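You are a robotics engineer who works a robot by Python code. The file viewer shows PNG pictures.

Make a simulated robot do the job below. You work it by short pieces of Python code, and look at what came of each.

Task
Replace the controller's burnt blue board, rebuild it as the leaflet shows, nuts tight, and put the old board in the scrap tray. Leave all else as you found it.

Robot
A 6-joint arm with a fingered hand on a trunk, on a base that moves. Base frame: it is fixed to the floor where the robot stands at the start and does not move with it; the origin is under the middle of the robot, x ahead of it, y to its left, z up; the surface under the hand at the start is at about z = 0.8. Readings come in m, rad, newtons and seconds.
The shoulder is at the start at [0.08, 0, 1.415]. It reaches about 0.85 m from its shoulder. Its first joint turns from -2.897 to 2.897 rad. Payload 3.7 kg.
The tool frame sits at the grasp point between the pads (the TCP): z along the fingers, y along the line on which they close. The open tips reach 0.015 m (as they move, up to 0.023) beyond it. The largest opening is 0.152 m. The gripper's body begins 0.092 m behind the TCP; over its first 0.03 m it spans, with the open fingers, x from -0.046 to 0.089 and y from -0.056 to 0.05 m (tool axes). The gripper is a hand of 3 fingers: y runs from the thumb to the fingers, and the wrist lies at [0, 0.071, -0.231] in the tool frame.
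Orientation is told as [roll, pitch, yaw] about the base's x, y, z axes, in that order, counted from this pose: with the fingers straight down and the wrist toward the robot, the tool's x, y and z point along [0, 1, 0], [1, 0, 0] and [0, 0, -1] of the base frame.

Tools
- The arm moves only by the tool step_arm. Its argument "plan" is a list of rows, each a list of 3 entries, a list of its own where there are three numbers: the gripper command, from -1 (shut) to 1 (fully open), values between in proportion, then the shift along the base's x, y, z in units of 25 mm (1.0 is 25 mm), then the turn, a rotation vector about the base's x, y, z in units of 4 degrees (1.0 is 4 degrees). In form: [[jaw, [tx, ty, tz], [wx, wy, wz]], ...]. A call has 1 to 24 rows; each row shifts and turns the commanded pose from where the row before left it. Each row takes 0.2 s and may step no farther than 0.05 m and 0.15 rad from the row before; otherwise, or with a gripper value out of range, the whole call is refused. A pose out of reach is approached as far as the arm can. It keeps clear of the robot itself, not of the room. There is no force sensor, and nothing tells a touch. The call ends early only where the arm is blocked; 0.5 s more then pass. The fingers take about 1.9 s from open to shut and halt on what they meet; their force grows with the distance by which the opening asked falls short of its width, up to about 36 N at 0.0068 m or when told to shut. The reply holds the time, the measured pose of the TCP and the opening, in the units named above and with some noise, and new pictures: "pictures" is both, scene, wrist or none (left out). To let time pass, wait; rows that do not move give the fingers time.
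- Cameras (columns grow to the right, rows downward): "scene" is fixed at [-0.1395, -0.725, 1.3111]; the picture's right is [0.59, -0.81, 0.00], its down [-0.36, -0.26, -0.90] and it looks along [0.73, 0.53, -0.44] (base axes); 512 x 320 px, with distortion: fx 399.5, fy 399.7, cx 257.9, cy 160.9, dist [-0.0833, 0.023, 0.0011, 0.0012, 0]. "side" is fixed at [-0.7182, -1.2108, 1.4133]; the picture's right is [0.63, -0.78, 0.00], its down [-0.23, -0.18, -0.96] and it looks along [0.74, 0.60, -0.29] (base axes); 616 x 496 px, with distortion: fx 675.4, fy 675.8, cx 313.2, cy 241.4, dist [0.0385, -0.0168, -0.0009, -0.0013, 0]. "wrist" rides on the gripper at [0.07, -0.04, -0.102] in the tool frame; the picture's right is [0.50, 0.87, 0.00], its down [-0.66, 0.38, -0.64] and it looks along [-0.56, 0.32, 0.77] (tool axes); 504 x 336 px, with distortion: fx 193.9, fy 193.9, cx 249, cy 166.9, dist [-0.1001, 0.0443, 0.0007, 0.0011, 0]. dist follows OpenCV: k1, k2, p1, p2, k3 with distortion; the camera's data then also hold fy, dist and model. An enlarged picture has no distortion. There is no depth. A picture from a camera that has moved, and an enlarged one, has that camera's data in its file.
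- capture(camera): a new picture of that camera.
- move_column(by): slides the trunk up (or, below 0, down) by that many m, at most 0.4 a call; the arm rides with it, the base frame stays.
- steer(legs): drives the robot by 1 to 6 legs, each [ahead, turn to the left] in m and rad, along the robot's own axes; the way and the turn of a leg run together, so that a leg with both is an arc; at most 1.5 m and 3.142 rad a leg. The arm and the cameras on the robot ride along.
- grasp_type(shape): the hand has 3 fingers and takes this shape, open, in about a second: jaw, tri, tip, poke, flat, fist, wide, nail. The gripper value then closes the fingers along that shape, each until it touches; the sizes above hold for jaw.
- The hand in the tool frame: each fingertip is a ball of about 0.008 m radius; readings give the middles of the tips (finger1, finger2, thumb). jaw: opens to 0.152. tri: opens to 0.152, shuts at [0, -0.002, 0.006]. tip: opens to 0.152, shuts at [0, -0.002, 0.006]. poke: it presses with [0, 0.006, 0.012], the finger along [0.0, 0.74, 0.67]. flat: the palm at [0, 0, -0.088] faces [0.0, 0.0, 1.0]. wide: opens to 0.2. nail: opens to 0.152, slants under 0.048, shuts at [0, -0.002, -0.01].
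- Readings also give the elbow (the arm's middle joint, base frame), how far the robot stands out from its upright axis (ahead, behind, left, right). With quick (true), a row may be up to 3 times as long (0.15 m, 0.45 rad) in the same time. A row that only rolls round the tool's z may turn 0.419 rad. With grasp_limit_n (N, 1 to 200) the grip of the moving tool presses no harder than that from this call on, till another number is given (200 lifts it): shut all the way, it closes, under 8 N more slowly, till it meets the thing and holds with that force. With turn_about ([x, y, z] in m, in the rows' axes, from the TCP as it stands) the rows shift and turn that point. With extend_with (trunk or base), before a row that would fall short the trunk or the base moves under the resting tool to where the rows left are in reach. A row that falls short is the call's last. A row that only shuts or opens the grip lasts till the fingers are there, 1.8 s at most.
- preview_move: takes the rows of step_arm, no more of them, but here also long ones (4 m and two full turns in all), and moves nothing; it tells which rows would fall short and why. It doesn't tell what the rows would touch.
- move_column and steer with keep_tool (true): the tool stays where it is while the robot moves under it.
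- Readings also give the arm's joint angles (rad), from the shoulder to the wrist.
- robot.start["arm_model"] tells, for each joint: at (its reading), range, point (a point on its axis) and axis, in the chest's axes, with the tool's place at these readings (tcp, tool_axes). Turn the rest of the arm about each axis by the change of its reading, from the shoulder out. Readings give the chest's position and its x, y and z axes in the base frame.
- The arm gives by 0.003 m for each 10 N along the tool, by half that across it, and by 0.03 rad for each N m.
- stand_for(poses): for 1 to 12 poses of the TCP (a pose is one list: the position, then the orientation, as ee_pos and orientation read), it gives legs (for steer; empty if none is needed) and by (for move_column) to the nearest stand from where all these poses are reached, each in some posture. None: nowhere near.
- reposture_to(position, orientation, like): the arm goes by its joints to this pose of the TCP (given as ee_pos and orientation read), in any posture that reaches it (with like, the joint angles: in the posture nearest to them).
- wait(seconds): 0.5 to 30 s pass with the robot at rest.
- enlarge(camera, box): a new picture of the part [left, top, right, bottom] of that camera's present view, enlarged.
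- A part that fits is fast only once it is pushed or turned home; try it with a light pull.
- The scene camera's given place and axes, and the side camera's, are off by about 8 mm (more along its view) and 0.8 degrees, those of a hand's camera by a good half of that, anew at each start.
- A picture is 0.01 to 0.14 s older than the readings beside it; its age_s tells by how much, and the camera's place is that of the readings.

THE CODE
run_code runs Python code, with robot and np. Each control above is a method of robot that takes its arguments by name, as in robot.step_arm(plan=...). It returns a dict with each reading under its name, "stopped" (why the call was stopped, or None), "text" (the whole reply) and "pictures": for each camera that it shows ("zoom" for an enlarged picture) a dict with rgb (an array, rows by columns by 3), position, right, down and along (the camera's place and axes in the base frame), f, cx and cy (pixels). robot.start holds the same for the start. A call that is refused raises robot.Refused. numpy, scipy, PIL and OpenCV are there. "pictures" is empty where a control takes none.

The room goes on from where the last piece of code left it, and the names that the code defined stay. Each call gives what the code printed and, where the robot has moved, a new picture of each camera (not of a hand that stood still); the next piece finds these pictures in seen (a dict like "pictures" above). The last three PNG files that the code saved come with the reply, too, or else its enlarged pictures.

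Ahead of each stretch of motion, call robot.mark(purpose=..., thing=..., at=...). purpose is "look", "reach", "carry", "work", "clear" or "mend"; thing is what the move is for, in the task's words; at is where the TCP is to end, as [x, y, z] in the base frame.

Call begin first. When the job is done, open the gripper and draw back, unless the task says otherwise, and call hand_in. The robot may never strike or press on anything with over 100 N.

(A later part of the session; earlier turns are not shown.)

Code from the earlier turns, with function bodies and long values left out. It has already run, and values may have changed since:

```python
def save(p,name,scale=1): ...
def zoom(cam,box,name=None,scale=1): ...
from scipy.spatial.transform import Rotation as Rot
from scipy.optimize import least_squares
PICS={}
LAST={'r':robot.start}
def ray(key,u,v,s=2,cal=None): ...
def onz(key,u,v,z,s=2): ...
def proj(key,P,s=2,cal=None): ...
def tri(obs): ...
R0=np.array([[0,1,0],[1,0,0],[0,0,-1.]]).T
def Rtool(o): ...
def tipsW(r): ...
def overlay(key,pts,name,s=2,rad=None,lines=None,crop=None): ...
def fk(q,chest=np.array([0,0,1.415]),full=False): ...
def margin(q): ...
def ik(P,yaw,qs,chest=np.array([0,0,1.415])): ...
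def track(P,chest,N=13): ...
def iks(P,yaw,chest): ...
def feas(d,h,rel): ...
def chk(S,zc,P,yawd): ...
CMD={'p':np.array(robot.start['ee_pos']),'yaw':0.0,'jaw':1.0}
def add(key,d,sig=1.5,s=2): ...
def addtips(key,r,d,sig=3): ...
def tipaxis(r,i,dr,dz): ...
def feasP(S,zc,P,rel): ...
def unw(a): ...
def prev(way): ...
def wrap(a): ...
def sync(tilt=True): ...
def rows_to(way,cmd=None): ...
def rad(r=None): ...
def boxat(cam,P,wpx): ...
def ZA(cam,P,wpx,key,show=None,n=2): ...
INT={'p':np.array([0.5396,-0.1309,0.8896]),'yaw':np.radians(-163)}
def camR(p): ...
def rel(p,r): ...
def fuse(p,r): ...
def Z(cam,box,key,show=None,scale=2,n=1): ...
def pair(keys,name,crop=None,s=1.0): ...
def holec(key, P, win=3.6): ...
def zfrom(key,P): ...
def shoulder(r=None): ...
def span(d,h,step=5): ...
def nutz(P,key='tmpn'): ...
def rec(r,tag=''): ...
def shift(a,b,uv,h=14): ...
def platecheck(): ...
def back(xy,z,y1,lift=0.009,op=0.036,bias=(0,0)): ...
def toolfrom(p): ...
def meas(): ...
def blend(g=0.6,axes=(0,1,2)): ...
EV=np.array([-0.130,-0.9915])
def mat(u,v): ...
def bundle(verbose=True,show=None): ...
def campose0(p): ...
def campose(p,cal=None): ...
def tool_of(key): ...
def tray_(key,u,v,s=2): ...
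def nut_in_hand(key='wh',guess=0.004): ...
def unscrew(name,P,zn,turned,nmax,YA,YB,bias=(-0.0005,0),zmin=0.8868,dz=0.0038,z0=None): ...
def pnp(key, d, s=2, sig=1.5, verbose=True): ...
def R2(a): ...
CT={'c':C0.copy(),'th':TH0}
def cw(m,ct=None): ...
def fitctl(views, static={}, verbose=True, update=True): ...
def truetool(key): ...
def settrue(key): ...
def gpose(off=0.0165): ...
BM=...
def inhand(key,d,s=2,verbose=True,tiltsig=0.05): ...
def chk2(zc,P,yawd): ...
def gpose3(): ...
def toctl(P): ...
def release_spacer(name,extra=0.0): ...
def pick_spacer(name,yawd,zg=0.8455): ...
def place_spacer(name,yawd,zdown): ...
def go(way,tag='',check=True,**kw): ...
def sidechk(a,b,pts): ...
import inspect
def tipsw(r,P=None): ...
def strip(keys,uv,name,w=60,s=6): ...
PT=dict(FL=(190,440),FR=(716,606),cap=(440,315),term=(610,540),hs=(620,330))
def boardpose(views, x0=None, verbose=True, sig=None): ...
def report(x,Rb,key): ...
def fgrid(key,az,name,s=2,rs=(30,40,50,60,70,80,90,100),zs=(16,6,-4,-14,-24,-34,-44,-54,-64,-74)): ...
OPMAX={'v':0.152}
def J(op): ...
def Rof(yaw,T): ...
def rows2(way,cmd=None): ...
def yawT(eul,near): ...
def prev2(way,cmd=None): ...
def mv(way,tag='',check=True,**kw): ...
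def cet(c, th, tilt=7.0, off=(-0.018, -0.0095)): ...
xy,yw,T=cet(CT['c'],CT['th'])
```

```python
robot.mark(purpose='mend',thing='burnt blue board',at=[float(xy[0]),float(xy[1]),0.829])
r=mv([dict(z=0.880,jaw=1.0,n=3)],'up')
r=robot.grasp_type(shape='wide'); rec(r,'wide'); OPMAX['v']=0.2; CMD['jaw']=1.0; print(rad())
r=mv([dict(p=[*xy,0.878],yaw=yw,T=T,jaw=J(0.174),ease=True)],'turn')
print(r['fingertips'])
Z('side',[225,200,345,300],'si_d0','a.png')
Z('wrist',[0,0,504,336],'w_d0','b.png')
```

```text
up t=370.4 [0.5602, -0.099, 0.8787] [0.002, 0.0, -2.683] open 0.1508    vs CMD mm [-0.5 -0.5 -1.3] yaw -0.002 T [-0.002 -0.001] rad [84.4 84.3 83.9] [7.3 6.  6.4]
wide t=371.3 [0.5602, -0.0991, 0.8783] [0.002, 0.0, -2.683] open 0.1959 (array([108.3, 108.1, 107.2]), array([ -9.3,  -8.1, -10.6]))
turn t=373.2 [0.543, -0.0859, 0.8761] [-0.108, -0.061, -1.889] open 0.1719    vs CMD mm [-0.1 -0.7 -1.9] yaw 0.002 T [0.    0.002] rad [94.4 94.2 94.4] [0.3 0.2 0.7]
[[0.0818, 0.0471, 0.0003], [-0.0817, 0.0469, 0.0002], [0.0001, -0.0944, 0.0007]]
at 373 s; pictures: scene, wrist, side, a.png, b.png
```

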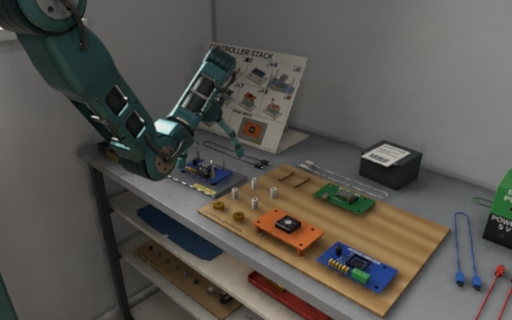

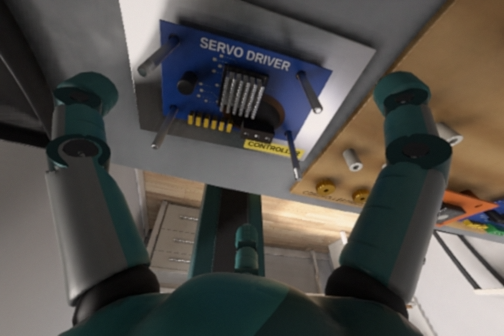

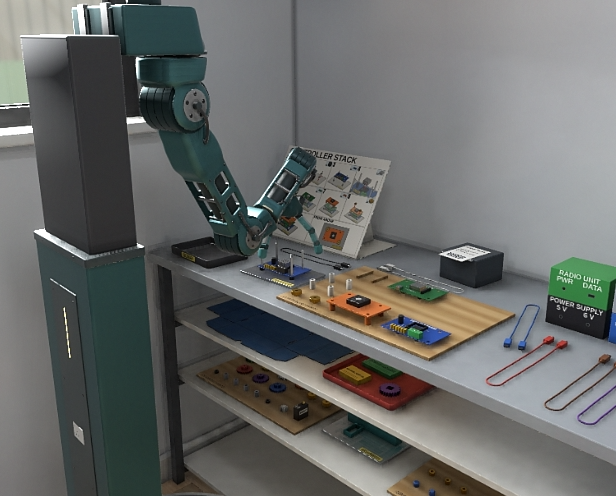

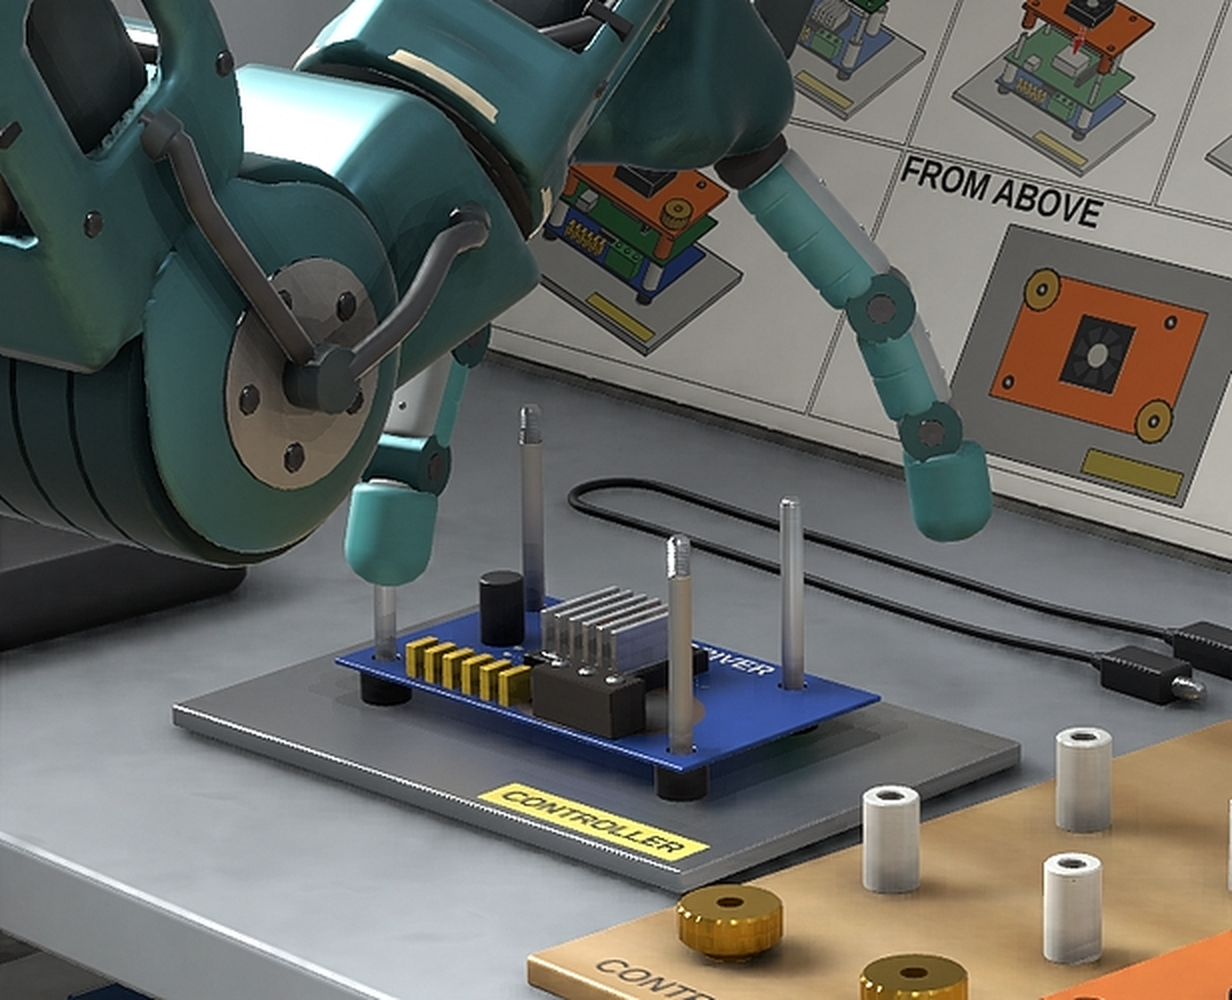

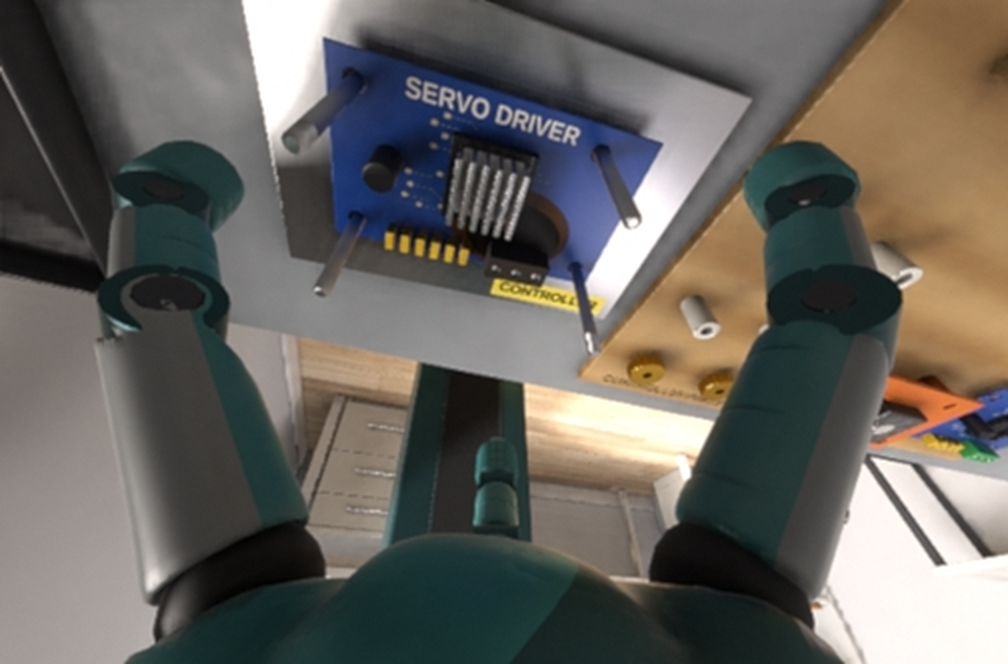

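```python
x,Rb=boardpose({'si_d0':dict(cFL=(335,659),cFR=(682,766),cBR=(881,696)),'w_d0':dict(cBL=(324,39),cBR=(662,143),cFL=(335,243))})
def tipz(r): return np.interp(r,[0,0.083,0.0944,0.108],[0.006,0.006,0.0004,-0.0093])
AZ=np.radians([30,150,-90])   # finger1, finger2, thumb in the tool's xy plane
def ball(P,yaw,T,i,r): return np.array(P)+Rof(yaw,T).as_matrix()@R0@np.array([r*np.cos(AZ[i]),r*np.sin(AZ[i]),tipz(r)])
def cet_solve(c,th,ztop,tilt=10.,below=0.0022,dyaw=-105.,verbose=True):
    yaw=th+np.radians(dyaw); az=yaw+np.radians(120); T=np.radians(tilt)*np.array([-np.sin(az),np.cos(az)])
    Rm=R2(th); c=np.array(c[:2]); dA=np.array([np.cos(yaw+np.radians(60)-th),np.sin(yaw+np.radians(60)-th)])
    def e(v):
        P=v[:3]; A=ball(P,yaw,T,0,v[3]); C=ball(P,yaw,T,2,v[3]); a=Rm.T@(A[:2]-c); cc=Rm.T@(C[:2]-c)
        return np.r_[a-(np.array([0.0375,-0.065])+0.008*dA),cc[1]-(0.065+0.0088),A[2]-(ztop-below)]
    v=least_squares(e,np.r_[c,ztop,0.086],x_scale=1e-3).x
    rb=least_squares(lambda q:[(Rm.T@(ball(v[:3],yaw,T,1,q[0])[:2]-c))[0]+0.035+0.0088],[0.03]).x[0]
    if verbose:
        print('TCP',v[:3].round(4),'r outer %.1f near %.1f'%(v[3]*1e3,rb*1e3),'off',(Rm.T@(v[:2]-c)*1e3).round(1))
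        for i,rr in enumerate([v[3],rb,v[3]]):
            B=ball(v[:3],yaw,T,i,rr); print('  finger',i,(np.r_[Rm.T@(B[:2]-c),B[2]-ztop]*1e3).round(1))
    return v[:3],yaw,T
print(ball(LAST['r']['ee_pos'],CMD['yaw'],CMD['T'],0,0.0944),tipsw(LAST['r']))
Pg,yg,Tg=cet_solve(x[:2],x[5],0.8194)
print(truetool('w_d0'),CMD)
prev2([dict(p=Pg,yaw=yg,T=Tg)])
```

```text
centre [ 0.5614 -0.0767  0.8199] rpy deg [ 0.06  1.1  -2.89] rms 2.3 sd [0.24 0.25 0.28 0.23 0.41 0.19]
[ 0.6051 -0.1567  0.87  ] [[ 0.6053 -0.1565  0.8699]
 [ 0.4514 -0.1044  0.8876]
 [ 0.5725  0.0035  0.8696]]
TCP [ 0.5444 -0.0851  0.829 ] r outer 86.3 near 27.6 off [-16.5  -9.2]
  finger 0 [ 43.2 -70.7  -2.2]
  finger 1 [-43.8 -16.5   8.5]
  finger 2 [ 4.4 73.8 -2.2]
(array([ 0.5428, -0.0857,  0.8766]), array([-0.1086, -0.061 , -1.8882])) {'p': array([ 0.5431, -0.0852,  0.878 ]), 'yaw': np.float64(-1.8939575507906563), 'jaw': 0.7399999999999998, 'tilt': array([0., 0.]), 'T': array([-0.0243,  0.1197])}
2 every row is in reach
fingertips at the last pose, as now bent (base frame): [[0.607, -0.156, 0.819], [0.453, -0.105, 0.844], [0.573, 0.005, 0.819]]
at 373 s; pictures: scene, wrist, side
```

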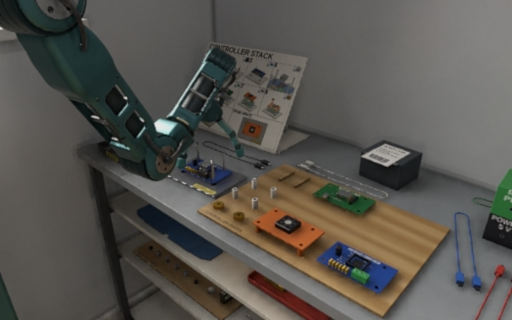

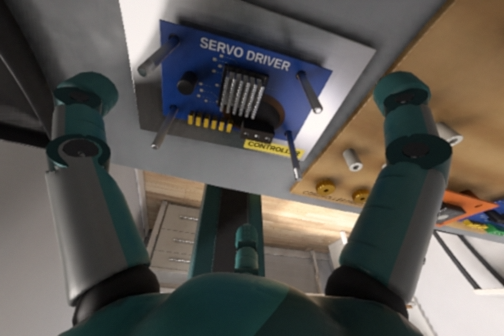

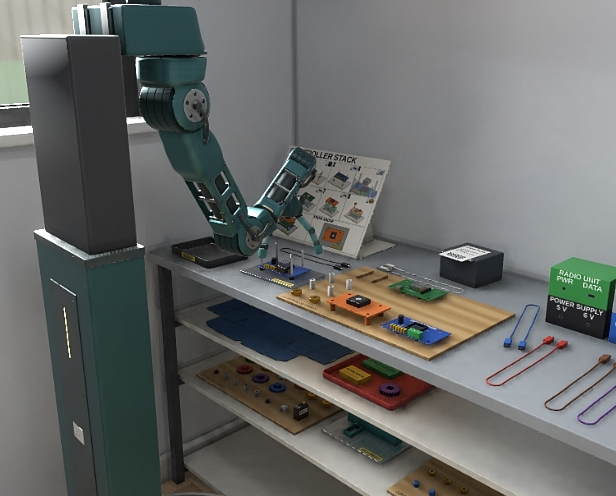

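```python
Pg,yg,Tg=cet_solve([0.5614,-0.0768],np.radians(-3.3),0.8194)
def here(key='tmpw'):
    Z('wrist',[0,0,504,336],key,show=False); P,E=truetool(key); y,T=yawT(E,CMD['yaw']); return P,y,T
def descend(Pg,yg,Tg,h=0.014,tag='down',n2=3,**kw):
    mv([dict(p=Pg+[0,0,h],yaw=yg,T=Tg,v=0.02,ease=True)],tag,**kw)
    P,y,T=here(); e=P-CMD['p']; print('   err',(e*1e3).round(1),round(y-CMD['yaw'],4),(T-CMD['T']).round(4))
    mv([dict(p=Pg-e,n=n2)],tag,**kw)
    P,y,T=here(); print('   true-goal',((P-Pg)*1e3).round(1),round(y-yg,4),(T-Tg).round(4)); return P
descend(Pg,yg,Tg)
Z('side',[235,215,345,305],'si_d1','a.png')
Z('wrist',[0,0,504,336],'w_d1','b.png')
```

```text
TCP [ 0.5444 -0.0851  0.829 ] r outer 86.3 near 27.6 off [-16.5  -9.2]
  finger 0 [ 43.2 -70.7  -2.2]
  finger 1 [-43.8 -16.5   8.5]
  finger 2 [ 4.4 73.8 -2.2]
down t=374.2 [0.5454, -0.0859, 0.8406] [-0.152, -0.081, -1.885] open 0.1719    vs CMD mm [ 1.  -0.8 -2.4] yaw -0.001 T [ 0.006 -0.001] rad [94.4 94.2 94.4] [0.3 0.2 0.7]
   err [ 0.5 -0.9 -2.3] -0.0002 [ 0.0053 -0.0002]
down t=375.2 [0.5429, -0.0843, 0.8293] [-0.152, -0.081, -1.885] open 0.1719    vs CMD mm [-0.9 -0.1 -2. ] yaw -0.001 T [ 0.006 -0.001] rad [94.4 94.2 94.4] [0.3 0.2 0.7]
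   true-goal [-1.5  1.2  0.7] -0.0017 [ 0.0051 -0.0006]
at 375 s; pictures: scene, wrist, side, a.png, b.png
```

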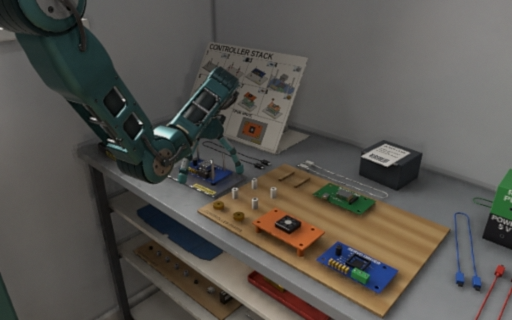

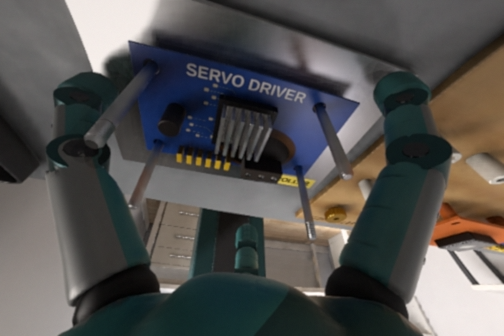

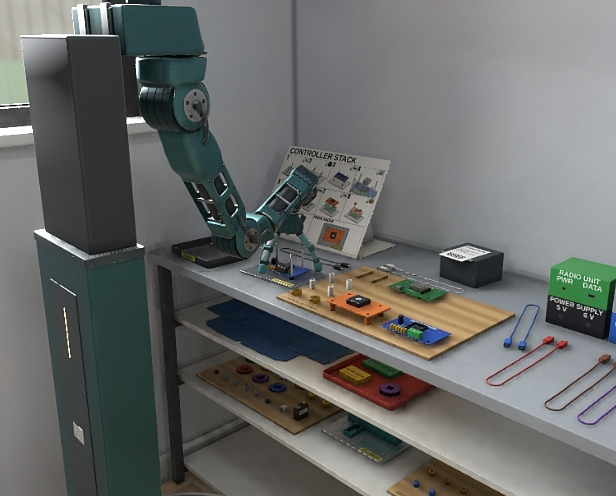

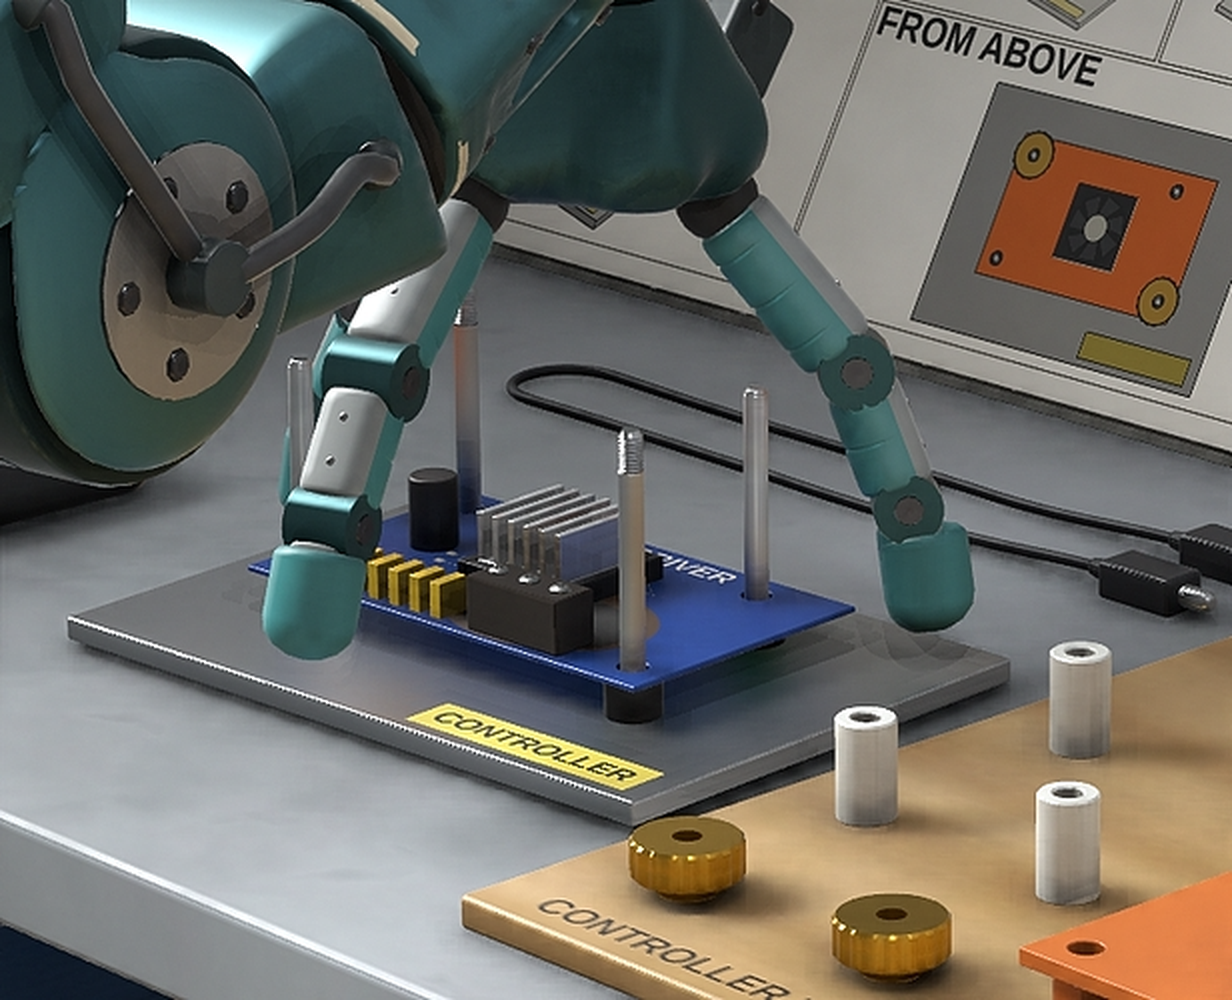

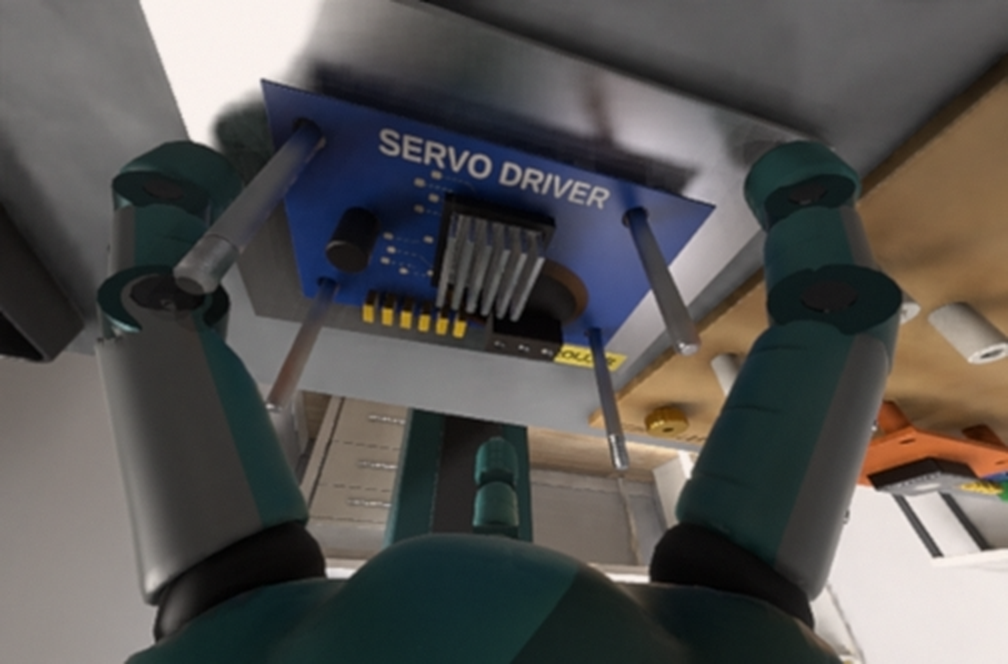

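```python
r=mv([dict(jaw=J(0.026),dp=[0.0005,-0.0004,-0.0008],n=1),dict(n=2)],'close',grasp_limit_n=5)
Z('side',[235,215,345,305],'si_d2','a.png')
Z('wrist',[0,0,504,336],'w_d2','b.png'); print(truetool('w_d2')[0]-Pg)
```

```text
close t=376.3 [0.5446, -0.0848, 0.8289] [-0.15, -0.081, -1.883] open 0.1427    vs CMD mm [ 0.3 -0.2 -1.6] yaw 0.001 T [ 0.005 -0.003] rad [87.8 65.3 90.1] [3.5 5.3 3.2]
[ 0.0004  0.0014 -0.0001]
at 378 s; pictures: scene, wrist, side, a.png, b.png
```

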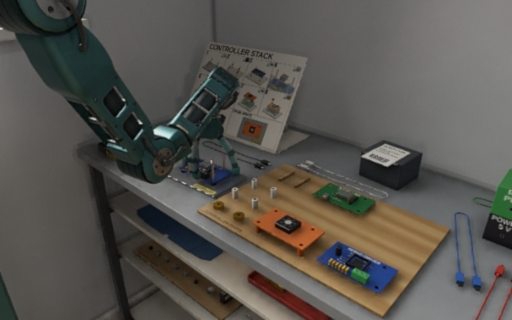

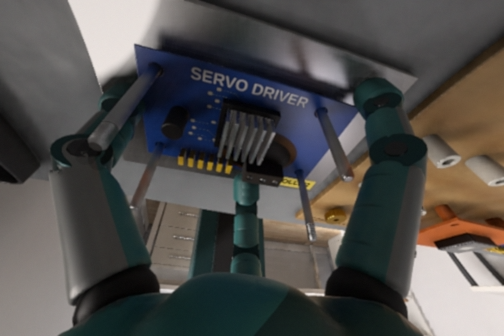

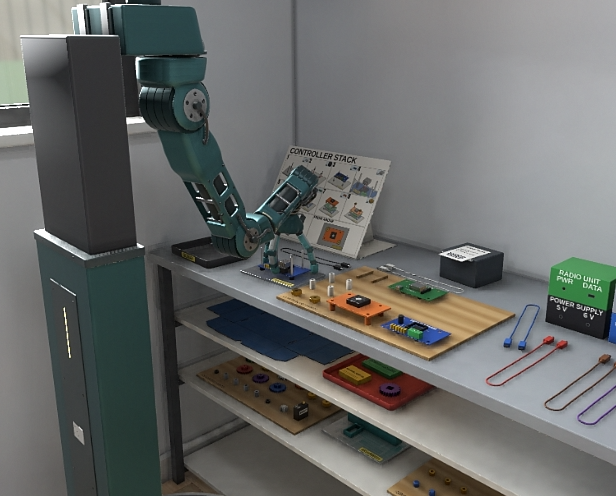

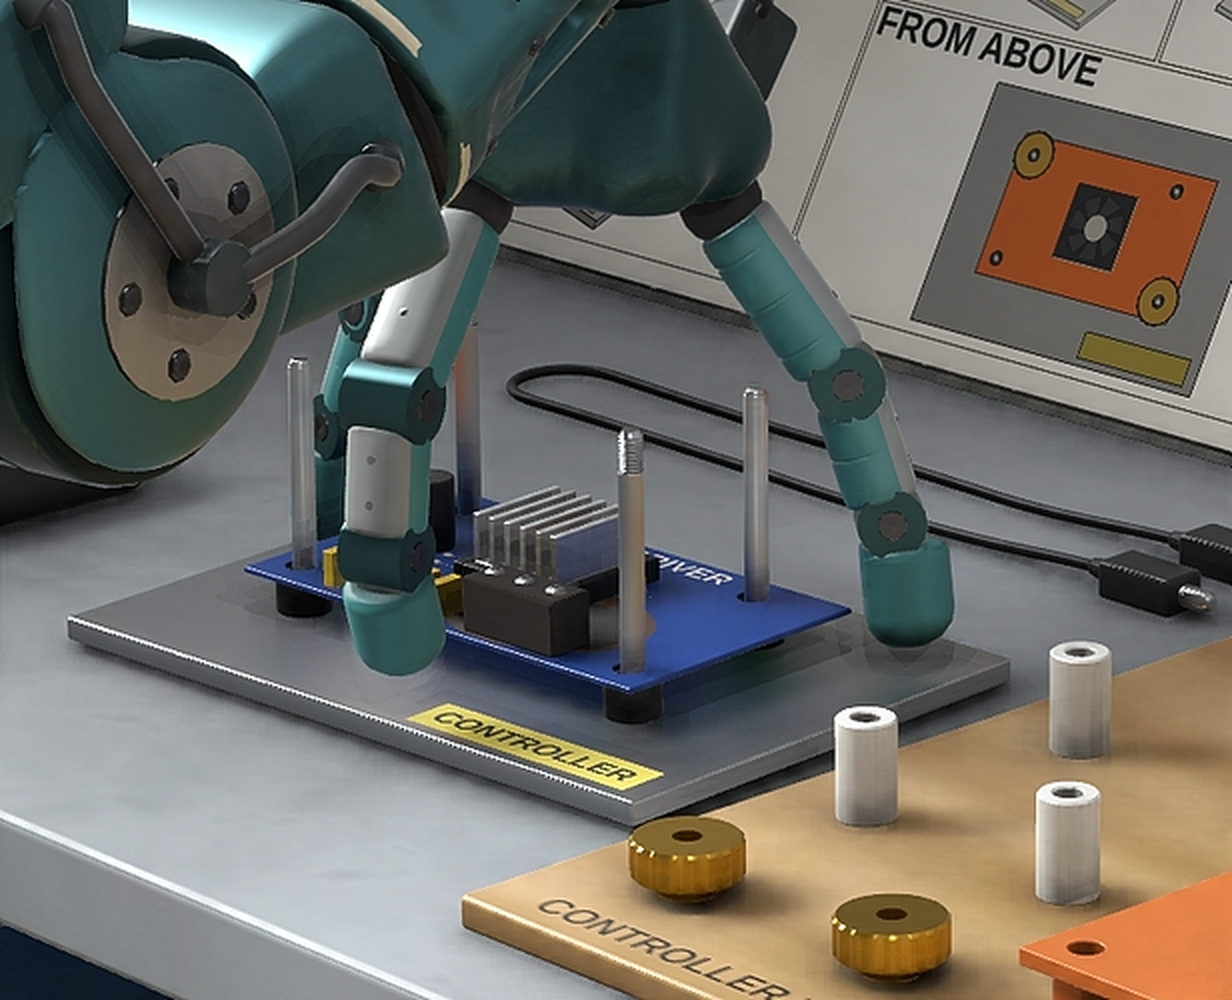

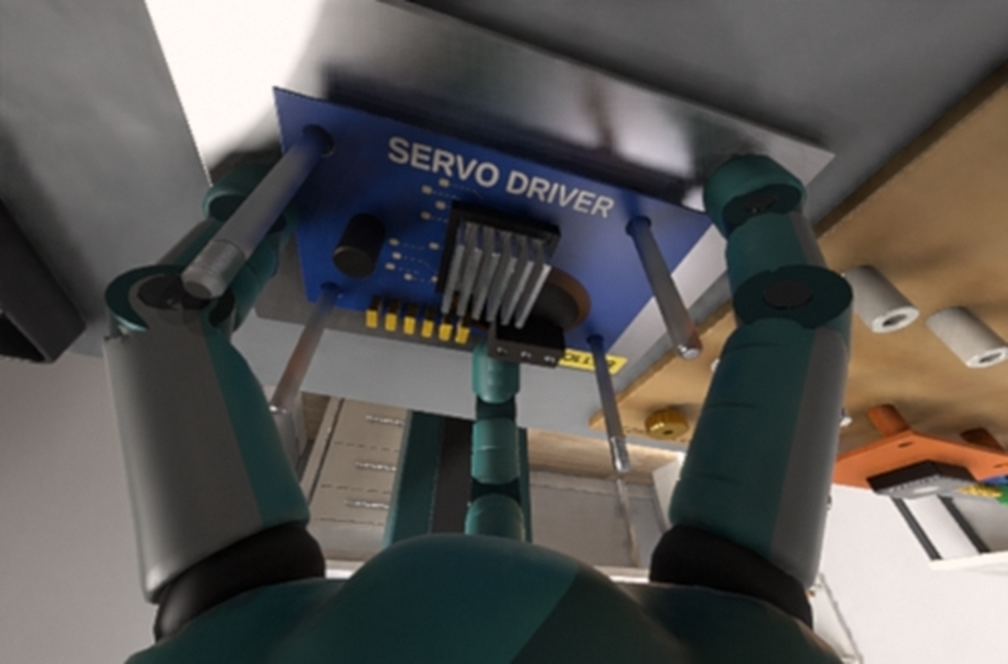

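```python
r=robot.capture(camera='side'); print([k for k in r])
if 'fingertips' not in r:
    r=robot.wait(seconds=0.5)
rec(r,'read'); print(rad(),r['fingertips'])
Z('side',[250,250,320,290],'si_d3','a.png')
Z('wrist',[100,20,400,220],'w_d3','b.png'); print(truetool('w_d3')[0]-Pg)
```

```text
['stopped', 'text', 'taken', 'pictures']
read t=378.3 [0.545, -0.0829, 0.8283] [-0.147, -0.079, -1.876] open 0.1067 (array([84.5, 27.5, 78.5]), array([5.8, 6.1, 4.8])) [[0.0736, 0.0416, 0.0058], [-0.0239, 0.0137, 0.0061], [-0.0007, -0.0785, 0.0048]]
[ 0.0007  0.0021 -0.0006]
at 378 s; pictures: scene, wrist, side, a.png, b.png
```

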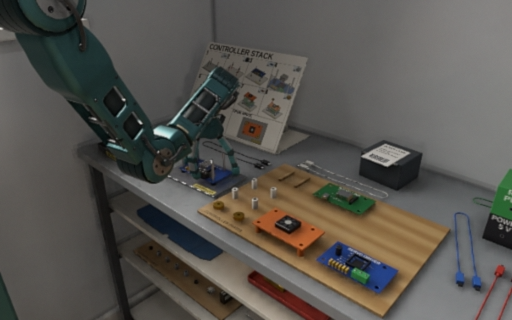

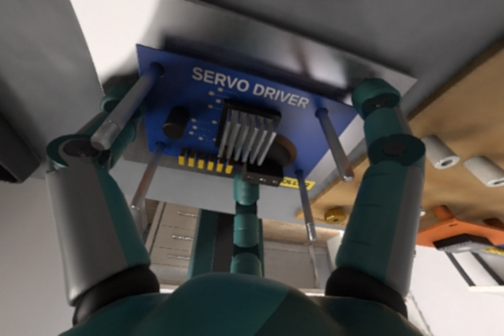

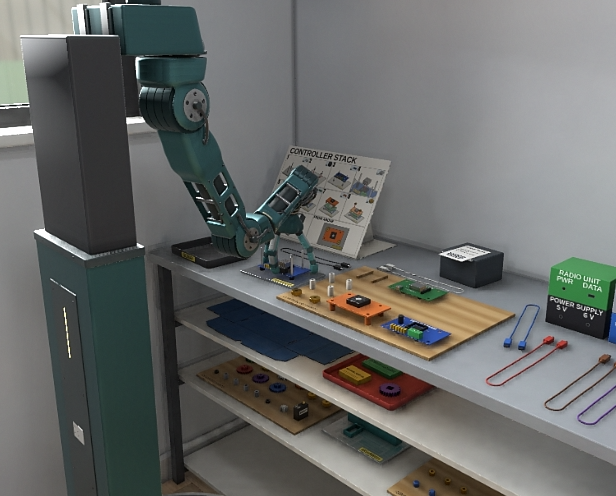

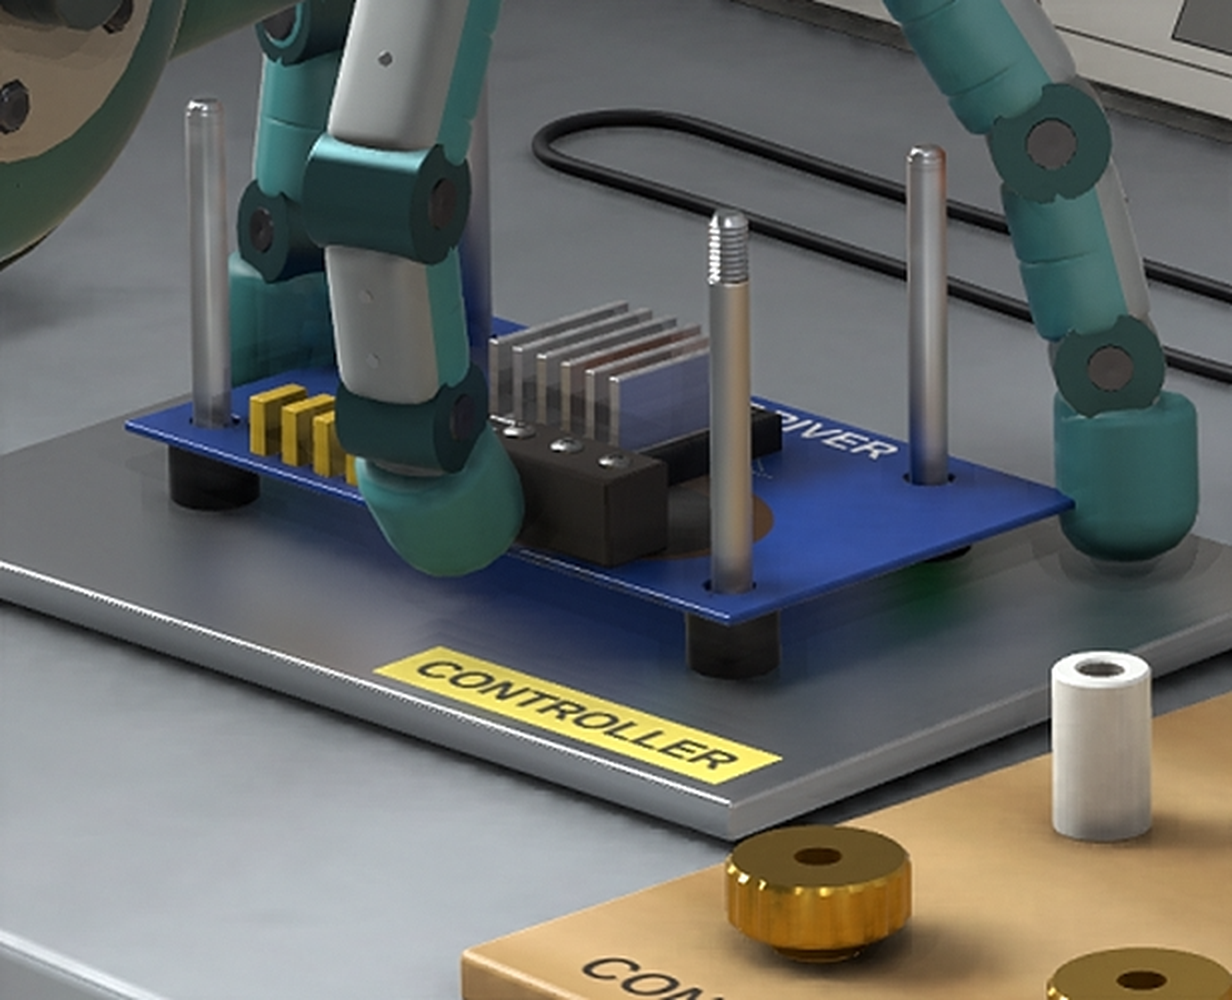

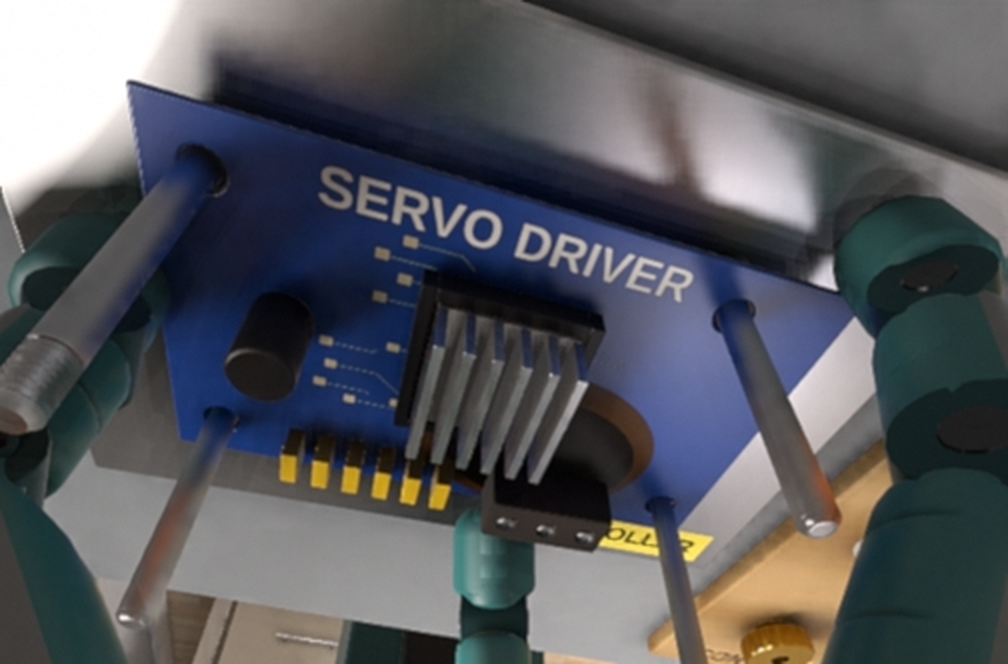

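```python
robot.mark(purpose='carry',thing='burnt blue board',at=[0.545,-0.083,0.905])
r=mv([dict(dp=[0.0005,0.0025,0.006],dyaw=0.006,n=2)],'lift')
Z('side',[250,250,320,290],'si_d4','a.png')
Z('wrist',[100,20,400,220],'w_d4','b.png'); print(truetool('w_d4')[0]-Pg)
sidechk('w_d3','w_d4',dict(cBL=(135,90),txt=(500,235),cap=(265,350),term=(550,520),cFL=(190,435)))
sidechk('si_d3','si_d4',dict(FL=(135,425),FR=(730,615),BR=(1060,503)))
```

```text
lift t=379.2 [0.5463, -0.0808, 0.8341] [-0.15, -0.079, -1.87] open 0.107    vs CMD mm [ 1.5  1.3 -2.4] yaw 0.008 T [ 0.005 -0.004] rad [84.5 27.5 77.5] [5.8 6.1 5.7]
[0.001  0.0037 0.0047]
{'cBL': [8.9, -1.98, 0.99], 'txt': [4.05, -2.25, 0.99], 'cap': [6.04, -3.83, 0.98], 'term': [1.88, -1.18, 0.96], 'cFL': [2.76, 0.19, 0.98]}
{'FL': [4.0, -12.0, 0.85], 'FR': [0.0, -12.0, 0.91], 'BR': [-0.33, -3.97, 0.86]}
at 379 s; pictures: scene, wrist, side, a.png, b.png
```

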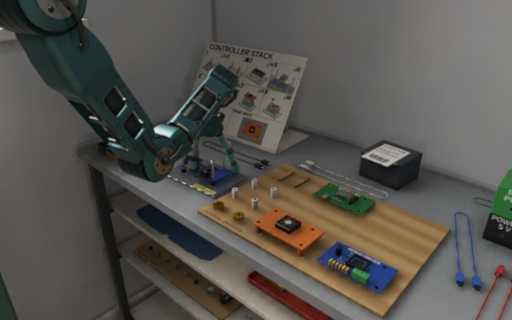

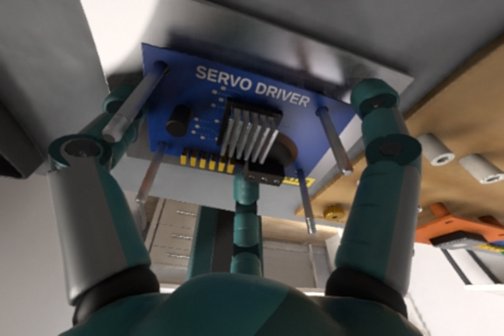

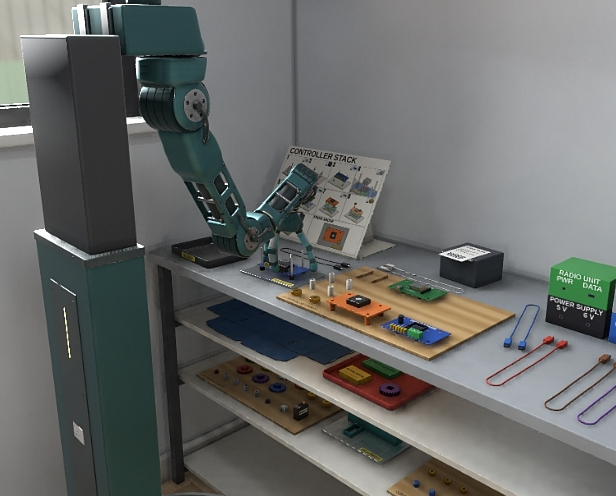

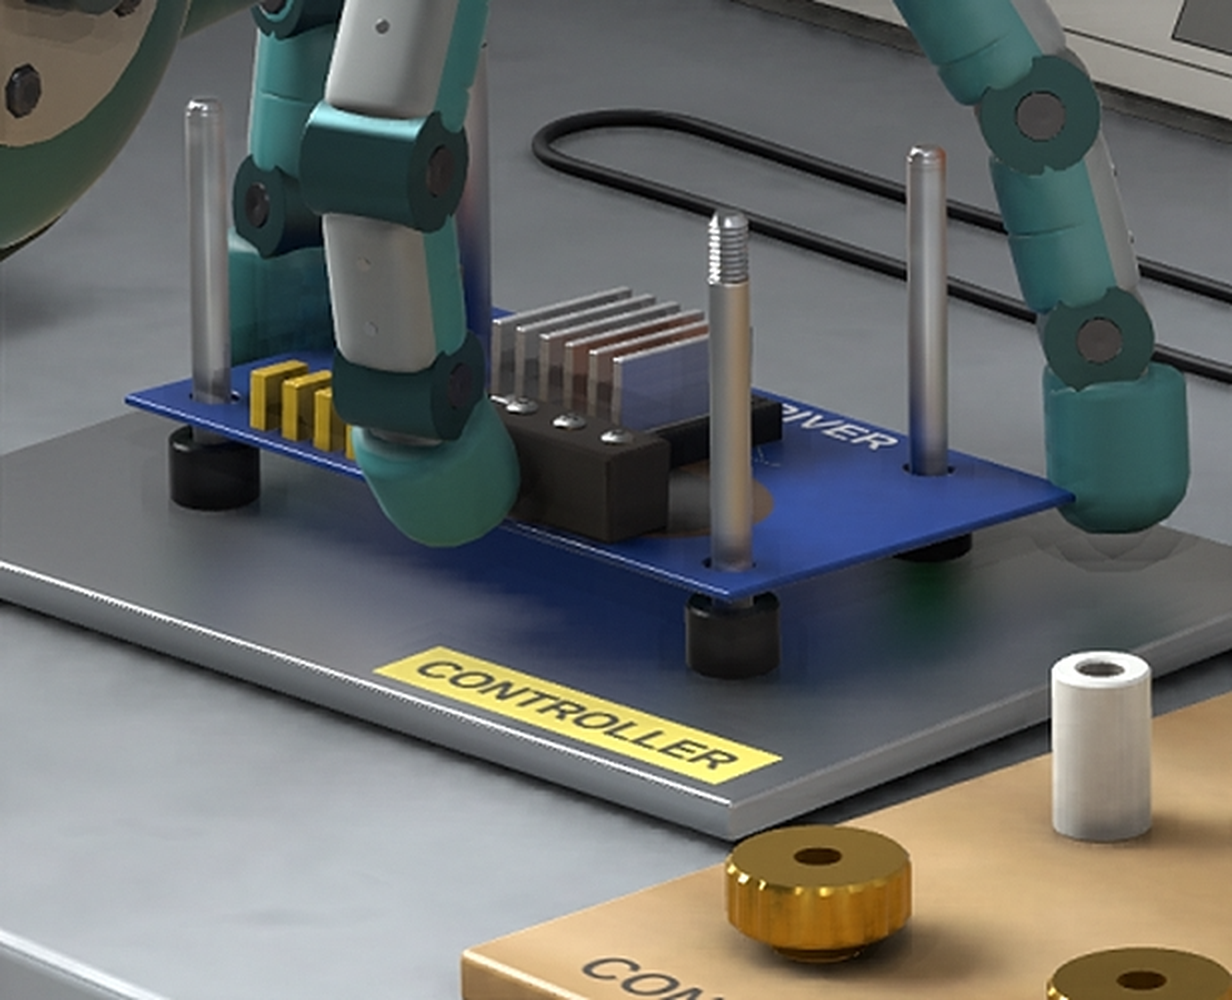

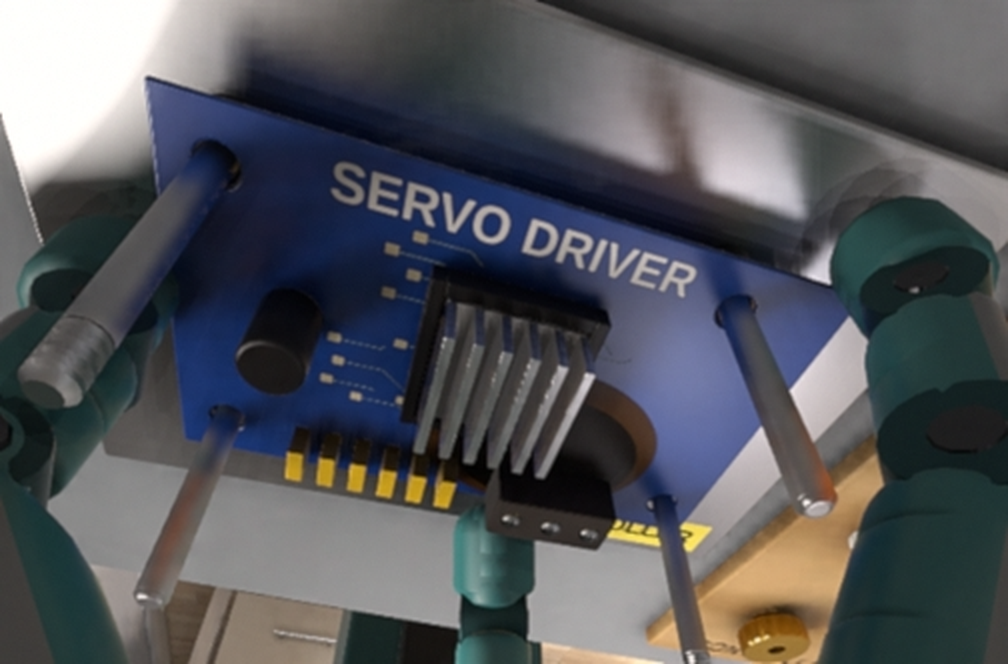

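```python
for sk,wk,sv,wv in [('si_d3','w_d3',dict(cFL=(125,423),cFR=(731,616),cBR=(1074,503)),dict(cBL=(128,82),cFL=(180,441),hBR=(735,317),hFR=(662,507))),
                    ('si_d4','w_d4',dict(cFL=(125,397),cFR=(731,593),cBR=(1075,494)),dict(cBL=(145,77),cFL=(186,441),hBR=(736,314),hFR=(663,504)))]:
    x,Rb=boardpose({sk:sv,wk:wv})
    for n in ['hFL','hFR','hBL','hBR']: print(n,(x[:3]+Rb@BM[n]).round(4), ((x[:3]+Rb@BM[n]-cw('p'+n[1:]))[:2]*1000).round(1))
    T=tipsw(PICS[wk]['r'],truetool(wk)[0]); print('tips in board frame',((T-x[:3])@Rb*1000).round(1).tolist())
ZA('scene',x[:3]+Rb@BM['cBR'],44,'sc_d4','a.png')
Z('wrist',[310,60,410,140],'w_d4b','b.png')
```

```text
centre [ 0.5611 -0.0777  0.8194] rpy deg [-0.23  1.7  -4.13] rms 1.5 sd [0.12 0.12 0.14 0.12 0.21 0.11]
hFL [ 0.5373 -0.0209  0.82  ] [ 0.3 -0.7]
hFR [ 0.5294 -0.1306  0.8205] [-0.9 -0.6]
hBL [ 0.5927 -0.0249  0.8184] [-0.2 -1.3]
hBR [ 0.5858 -0.1216  0.8188] [-1.2 -1.2]
tips in board frame [[44.7, -64.6, -3.1], [-42.8, -14.2, 6.2], [1.2, 69.7, -1.5]]
centre [ 0.5611 -0.0776  0.8225] rpy deg [ 0.18  3.13 -4.16] rms 1.5 sd [0.12 0.12 0.14 0.12 0.22 0.11]
hFL [ 0.5374 -0.0207  0.8241] [ 0.4 -0.5]
hFR [ 0.5294 -0.1304  0.8238] [-0.9 -0.4]
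hBL [ 0.5928 -0.0247  0.8211] [-0.1 -1.1]
hBR [ 0.5857 -0.1215  0.8208] [-1.3 -1. ]
tips in board frame [[45.1, -62.8, 0.5], [-42.9, -12.9, 7.6], [1.5, 70.0, -0.7]]
at 379 s; pictures: a.png, b.png
```

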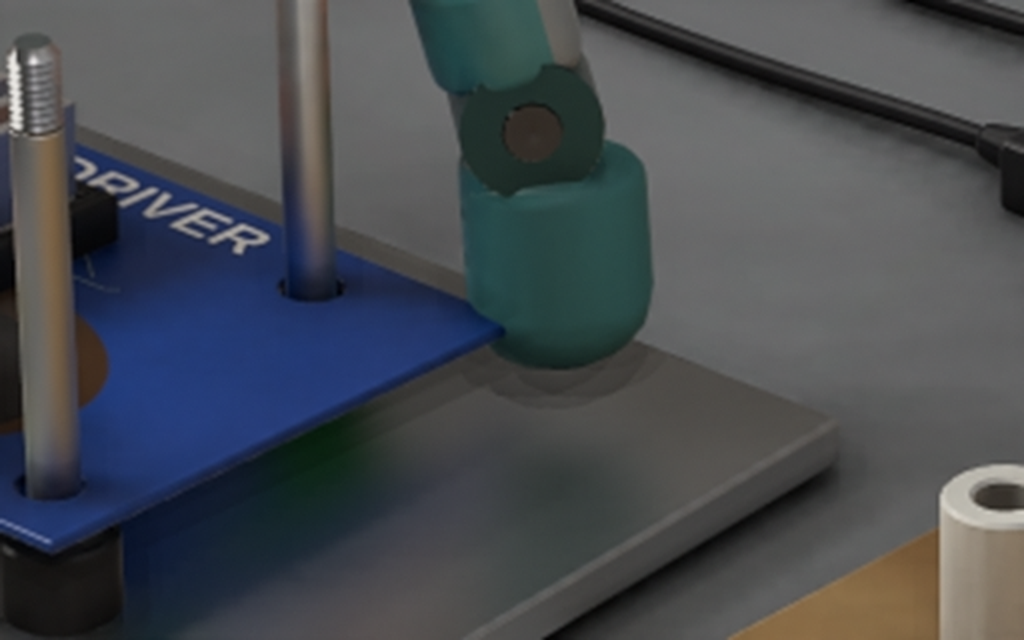

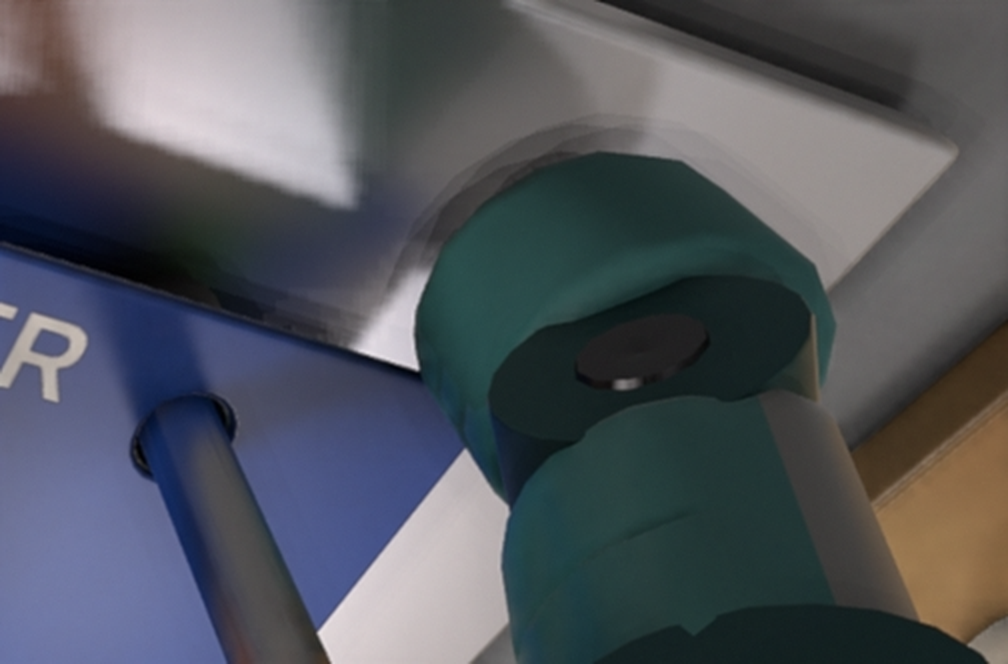

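```python
thb=np.radians(-3.8); cb=np.array([0.5612,-0.0774])
xy=cb+R2(thb)@[0,0.028]; yw=thb-np.pi/2; print(xy,np.degrees(yw))
way=[dict(dp=[0,-0.001,-0.005],n=2),dict(p=[*xy,0.838],yaw=yw,T=[0,0],n=4),dict(z=0.8245,n=2),dict(z=0.905)]
prev2(way)
g1=np.array([0.668,-0.287])+0.028*np.array(EV[:2])
prev2(way+[dict(p=[*g1,0.905],yaw=np.radians(-97.5)),dict(z=0.823)])
print(LAST['r']['joint angles'],LAST['r']['elbow'])
```

```text
[ 0.5631 -0.0495] -93.80000000000001
11 every row is in reach
fingertips at the last pose, as now bent (base frame): [[0.633, -0.097, 0.897], [0.538, -0.062, 0.897], [0.568, 0.028, 0.897]]
24 would fall short: row 14, 15, 16 (row 14: joint 5 at its end (1 is at the shoulder); short by 0.019 m and 0.0 rad; another posture of the arm reaches the last pose; with extend_with the robot looks for a place from which the rows are in reach)
fingertips at the last pose, as now bent (base frame): [[0.731, -0.366, 0.815], [0.638, -0.326, 0.815], [0.674, -0.238, 0.815]]
[-0.232, 0.391, 0.0, 1.639, 0.649, -1.843, 2.234] [0.3128, -0.1586, 0.9821]
at 379 s; pictures: scene, wrist, side
```

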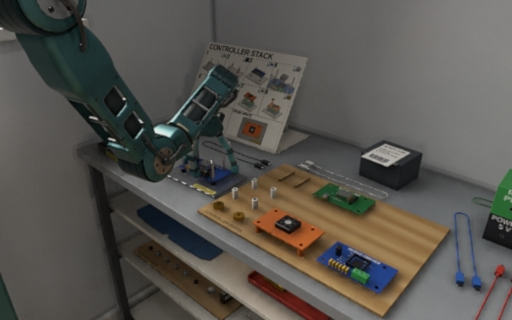

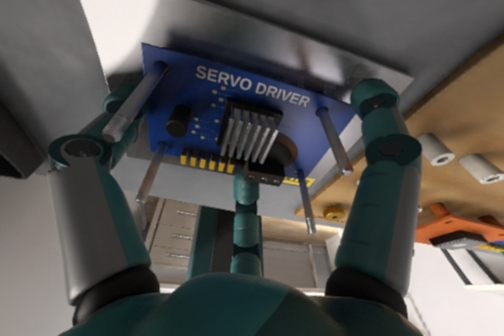

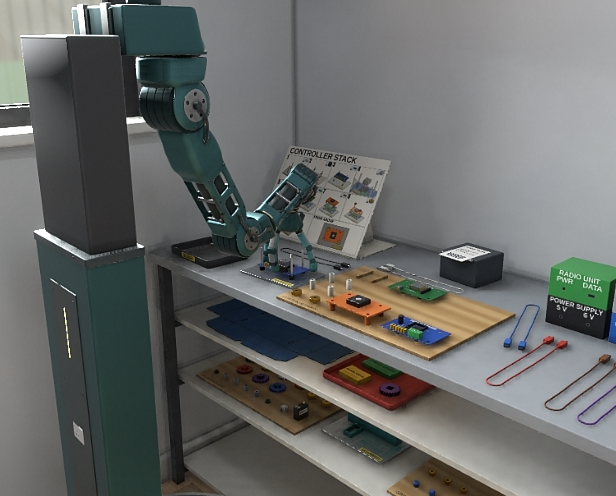

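```python
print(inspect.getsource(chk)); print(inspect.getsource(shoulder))
S=shoulder(); print(S)
for zc in (1.284,1.32,1.36,1.40):
    print(zc)
    for P,yd in [([*xy,0.8237],-94),([*xy,0.905],-94),([0.59,-0.11,0.905],-95),([0.62,-0.17,0.905],-96),([*g1,0.905],-97.5),([*g1,0.86],-97.5),([*g1,0.823],-97.5)]:
        print('  ',np.round(P,3),yd,chk(S,zc,np.array(P),yd))
```

```text
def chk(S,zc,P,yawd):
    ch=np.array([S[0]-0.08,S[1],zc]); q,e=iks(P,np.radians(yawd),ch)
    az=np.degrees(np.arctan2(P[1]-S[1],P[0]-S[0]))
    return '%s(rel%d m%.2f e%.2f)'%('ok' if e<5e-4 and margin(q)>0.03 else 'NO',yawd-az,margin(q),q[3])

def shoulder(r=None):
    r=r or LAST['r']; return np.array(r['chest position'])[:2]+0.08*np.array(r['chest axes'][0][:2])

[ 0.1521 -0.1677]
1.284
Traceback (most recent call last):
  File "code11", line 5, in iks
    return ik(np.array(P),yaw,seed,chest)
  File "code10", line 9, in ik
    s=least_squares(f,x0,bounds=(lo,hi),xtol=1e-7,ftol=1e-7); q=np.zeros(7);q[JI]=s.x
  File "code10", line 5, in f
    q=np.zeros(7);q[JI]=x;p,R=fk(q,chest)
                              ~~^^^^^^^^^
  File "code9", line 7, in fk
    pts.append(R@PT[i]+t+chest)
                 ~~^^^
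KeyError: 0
at 379 s; pictures: none, as the robot has not moved
```

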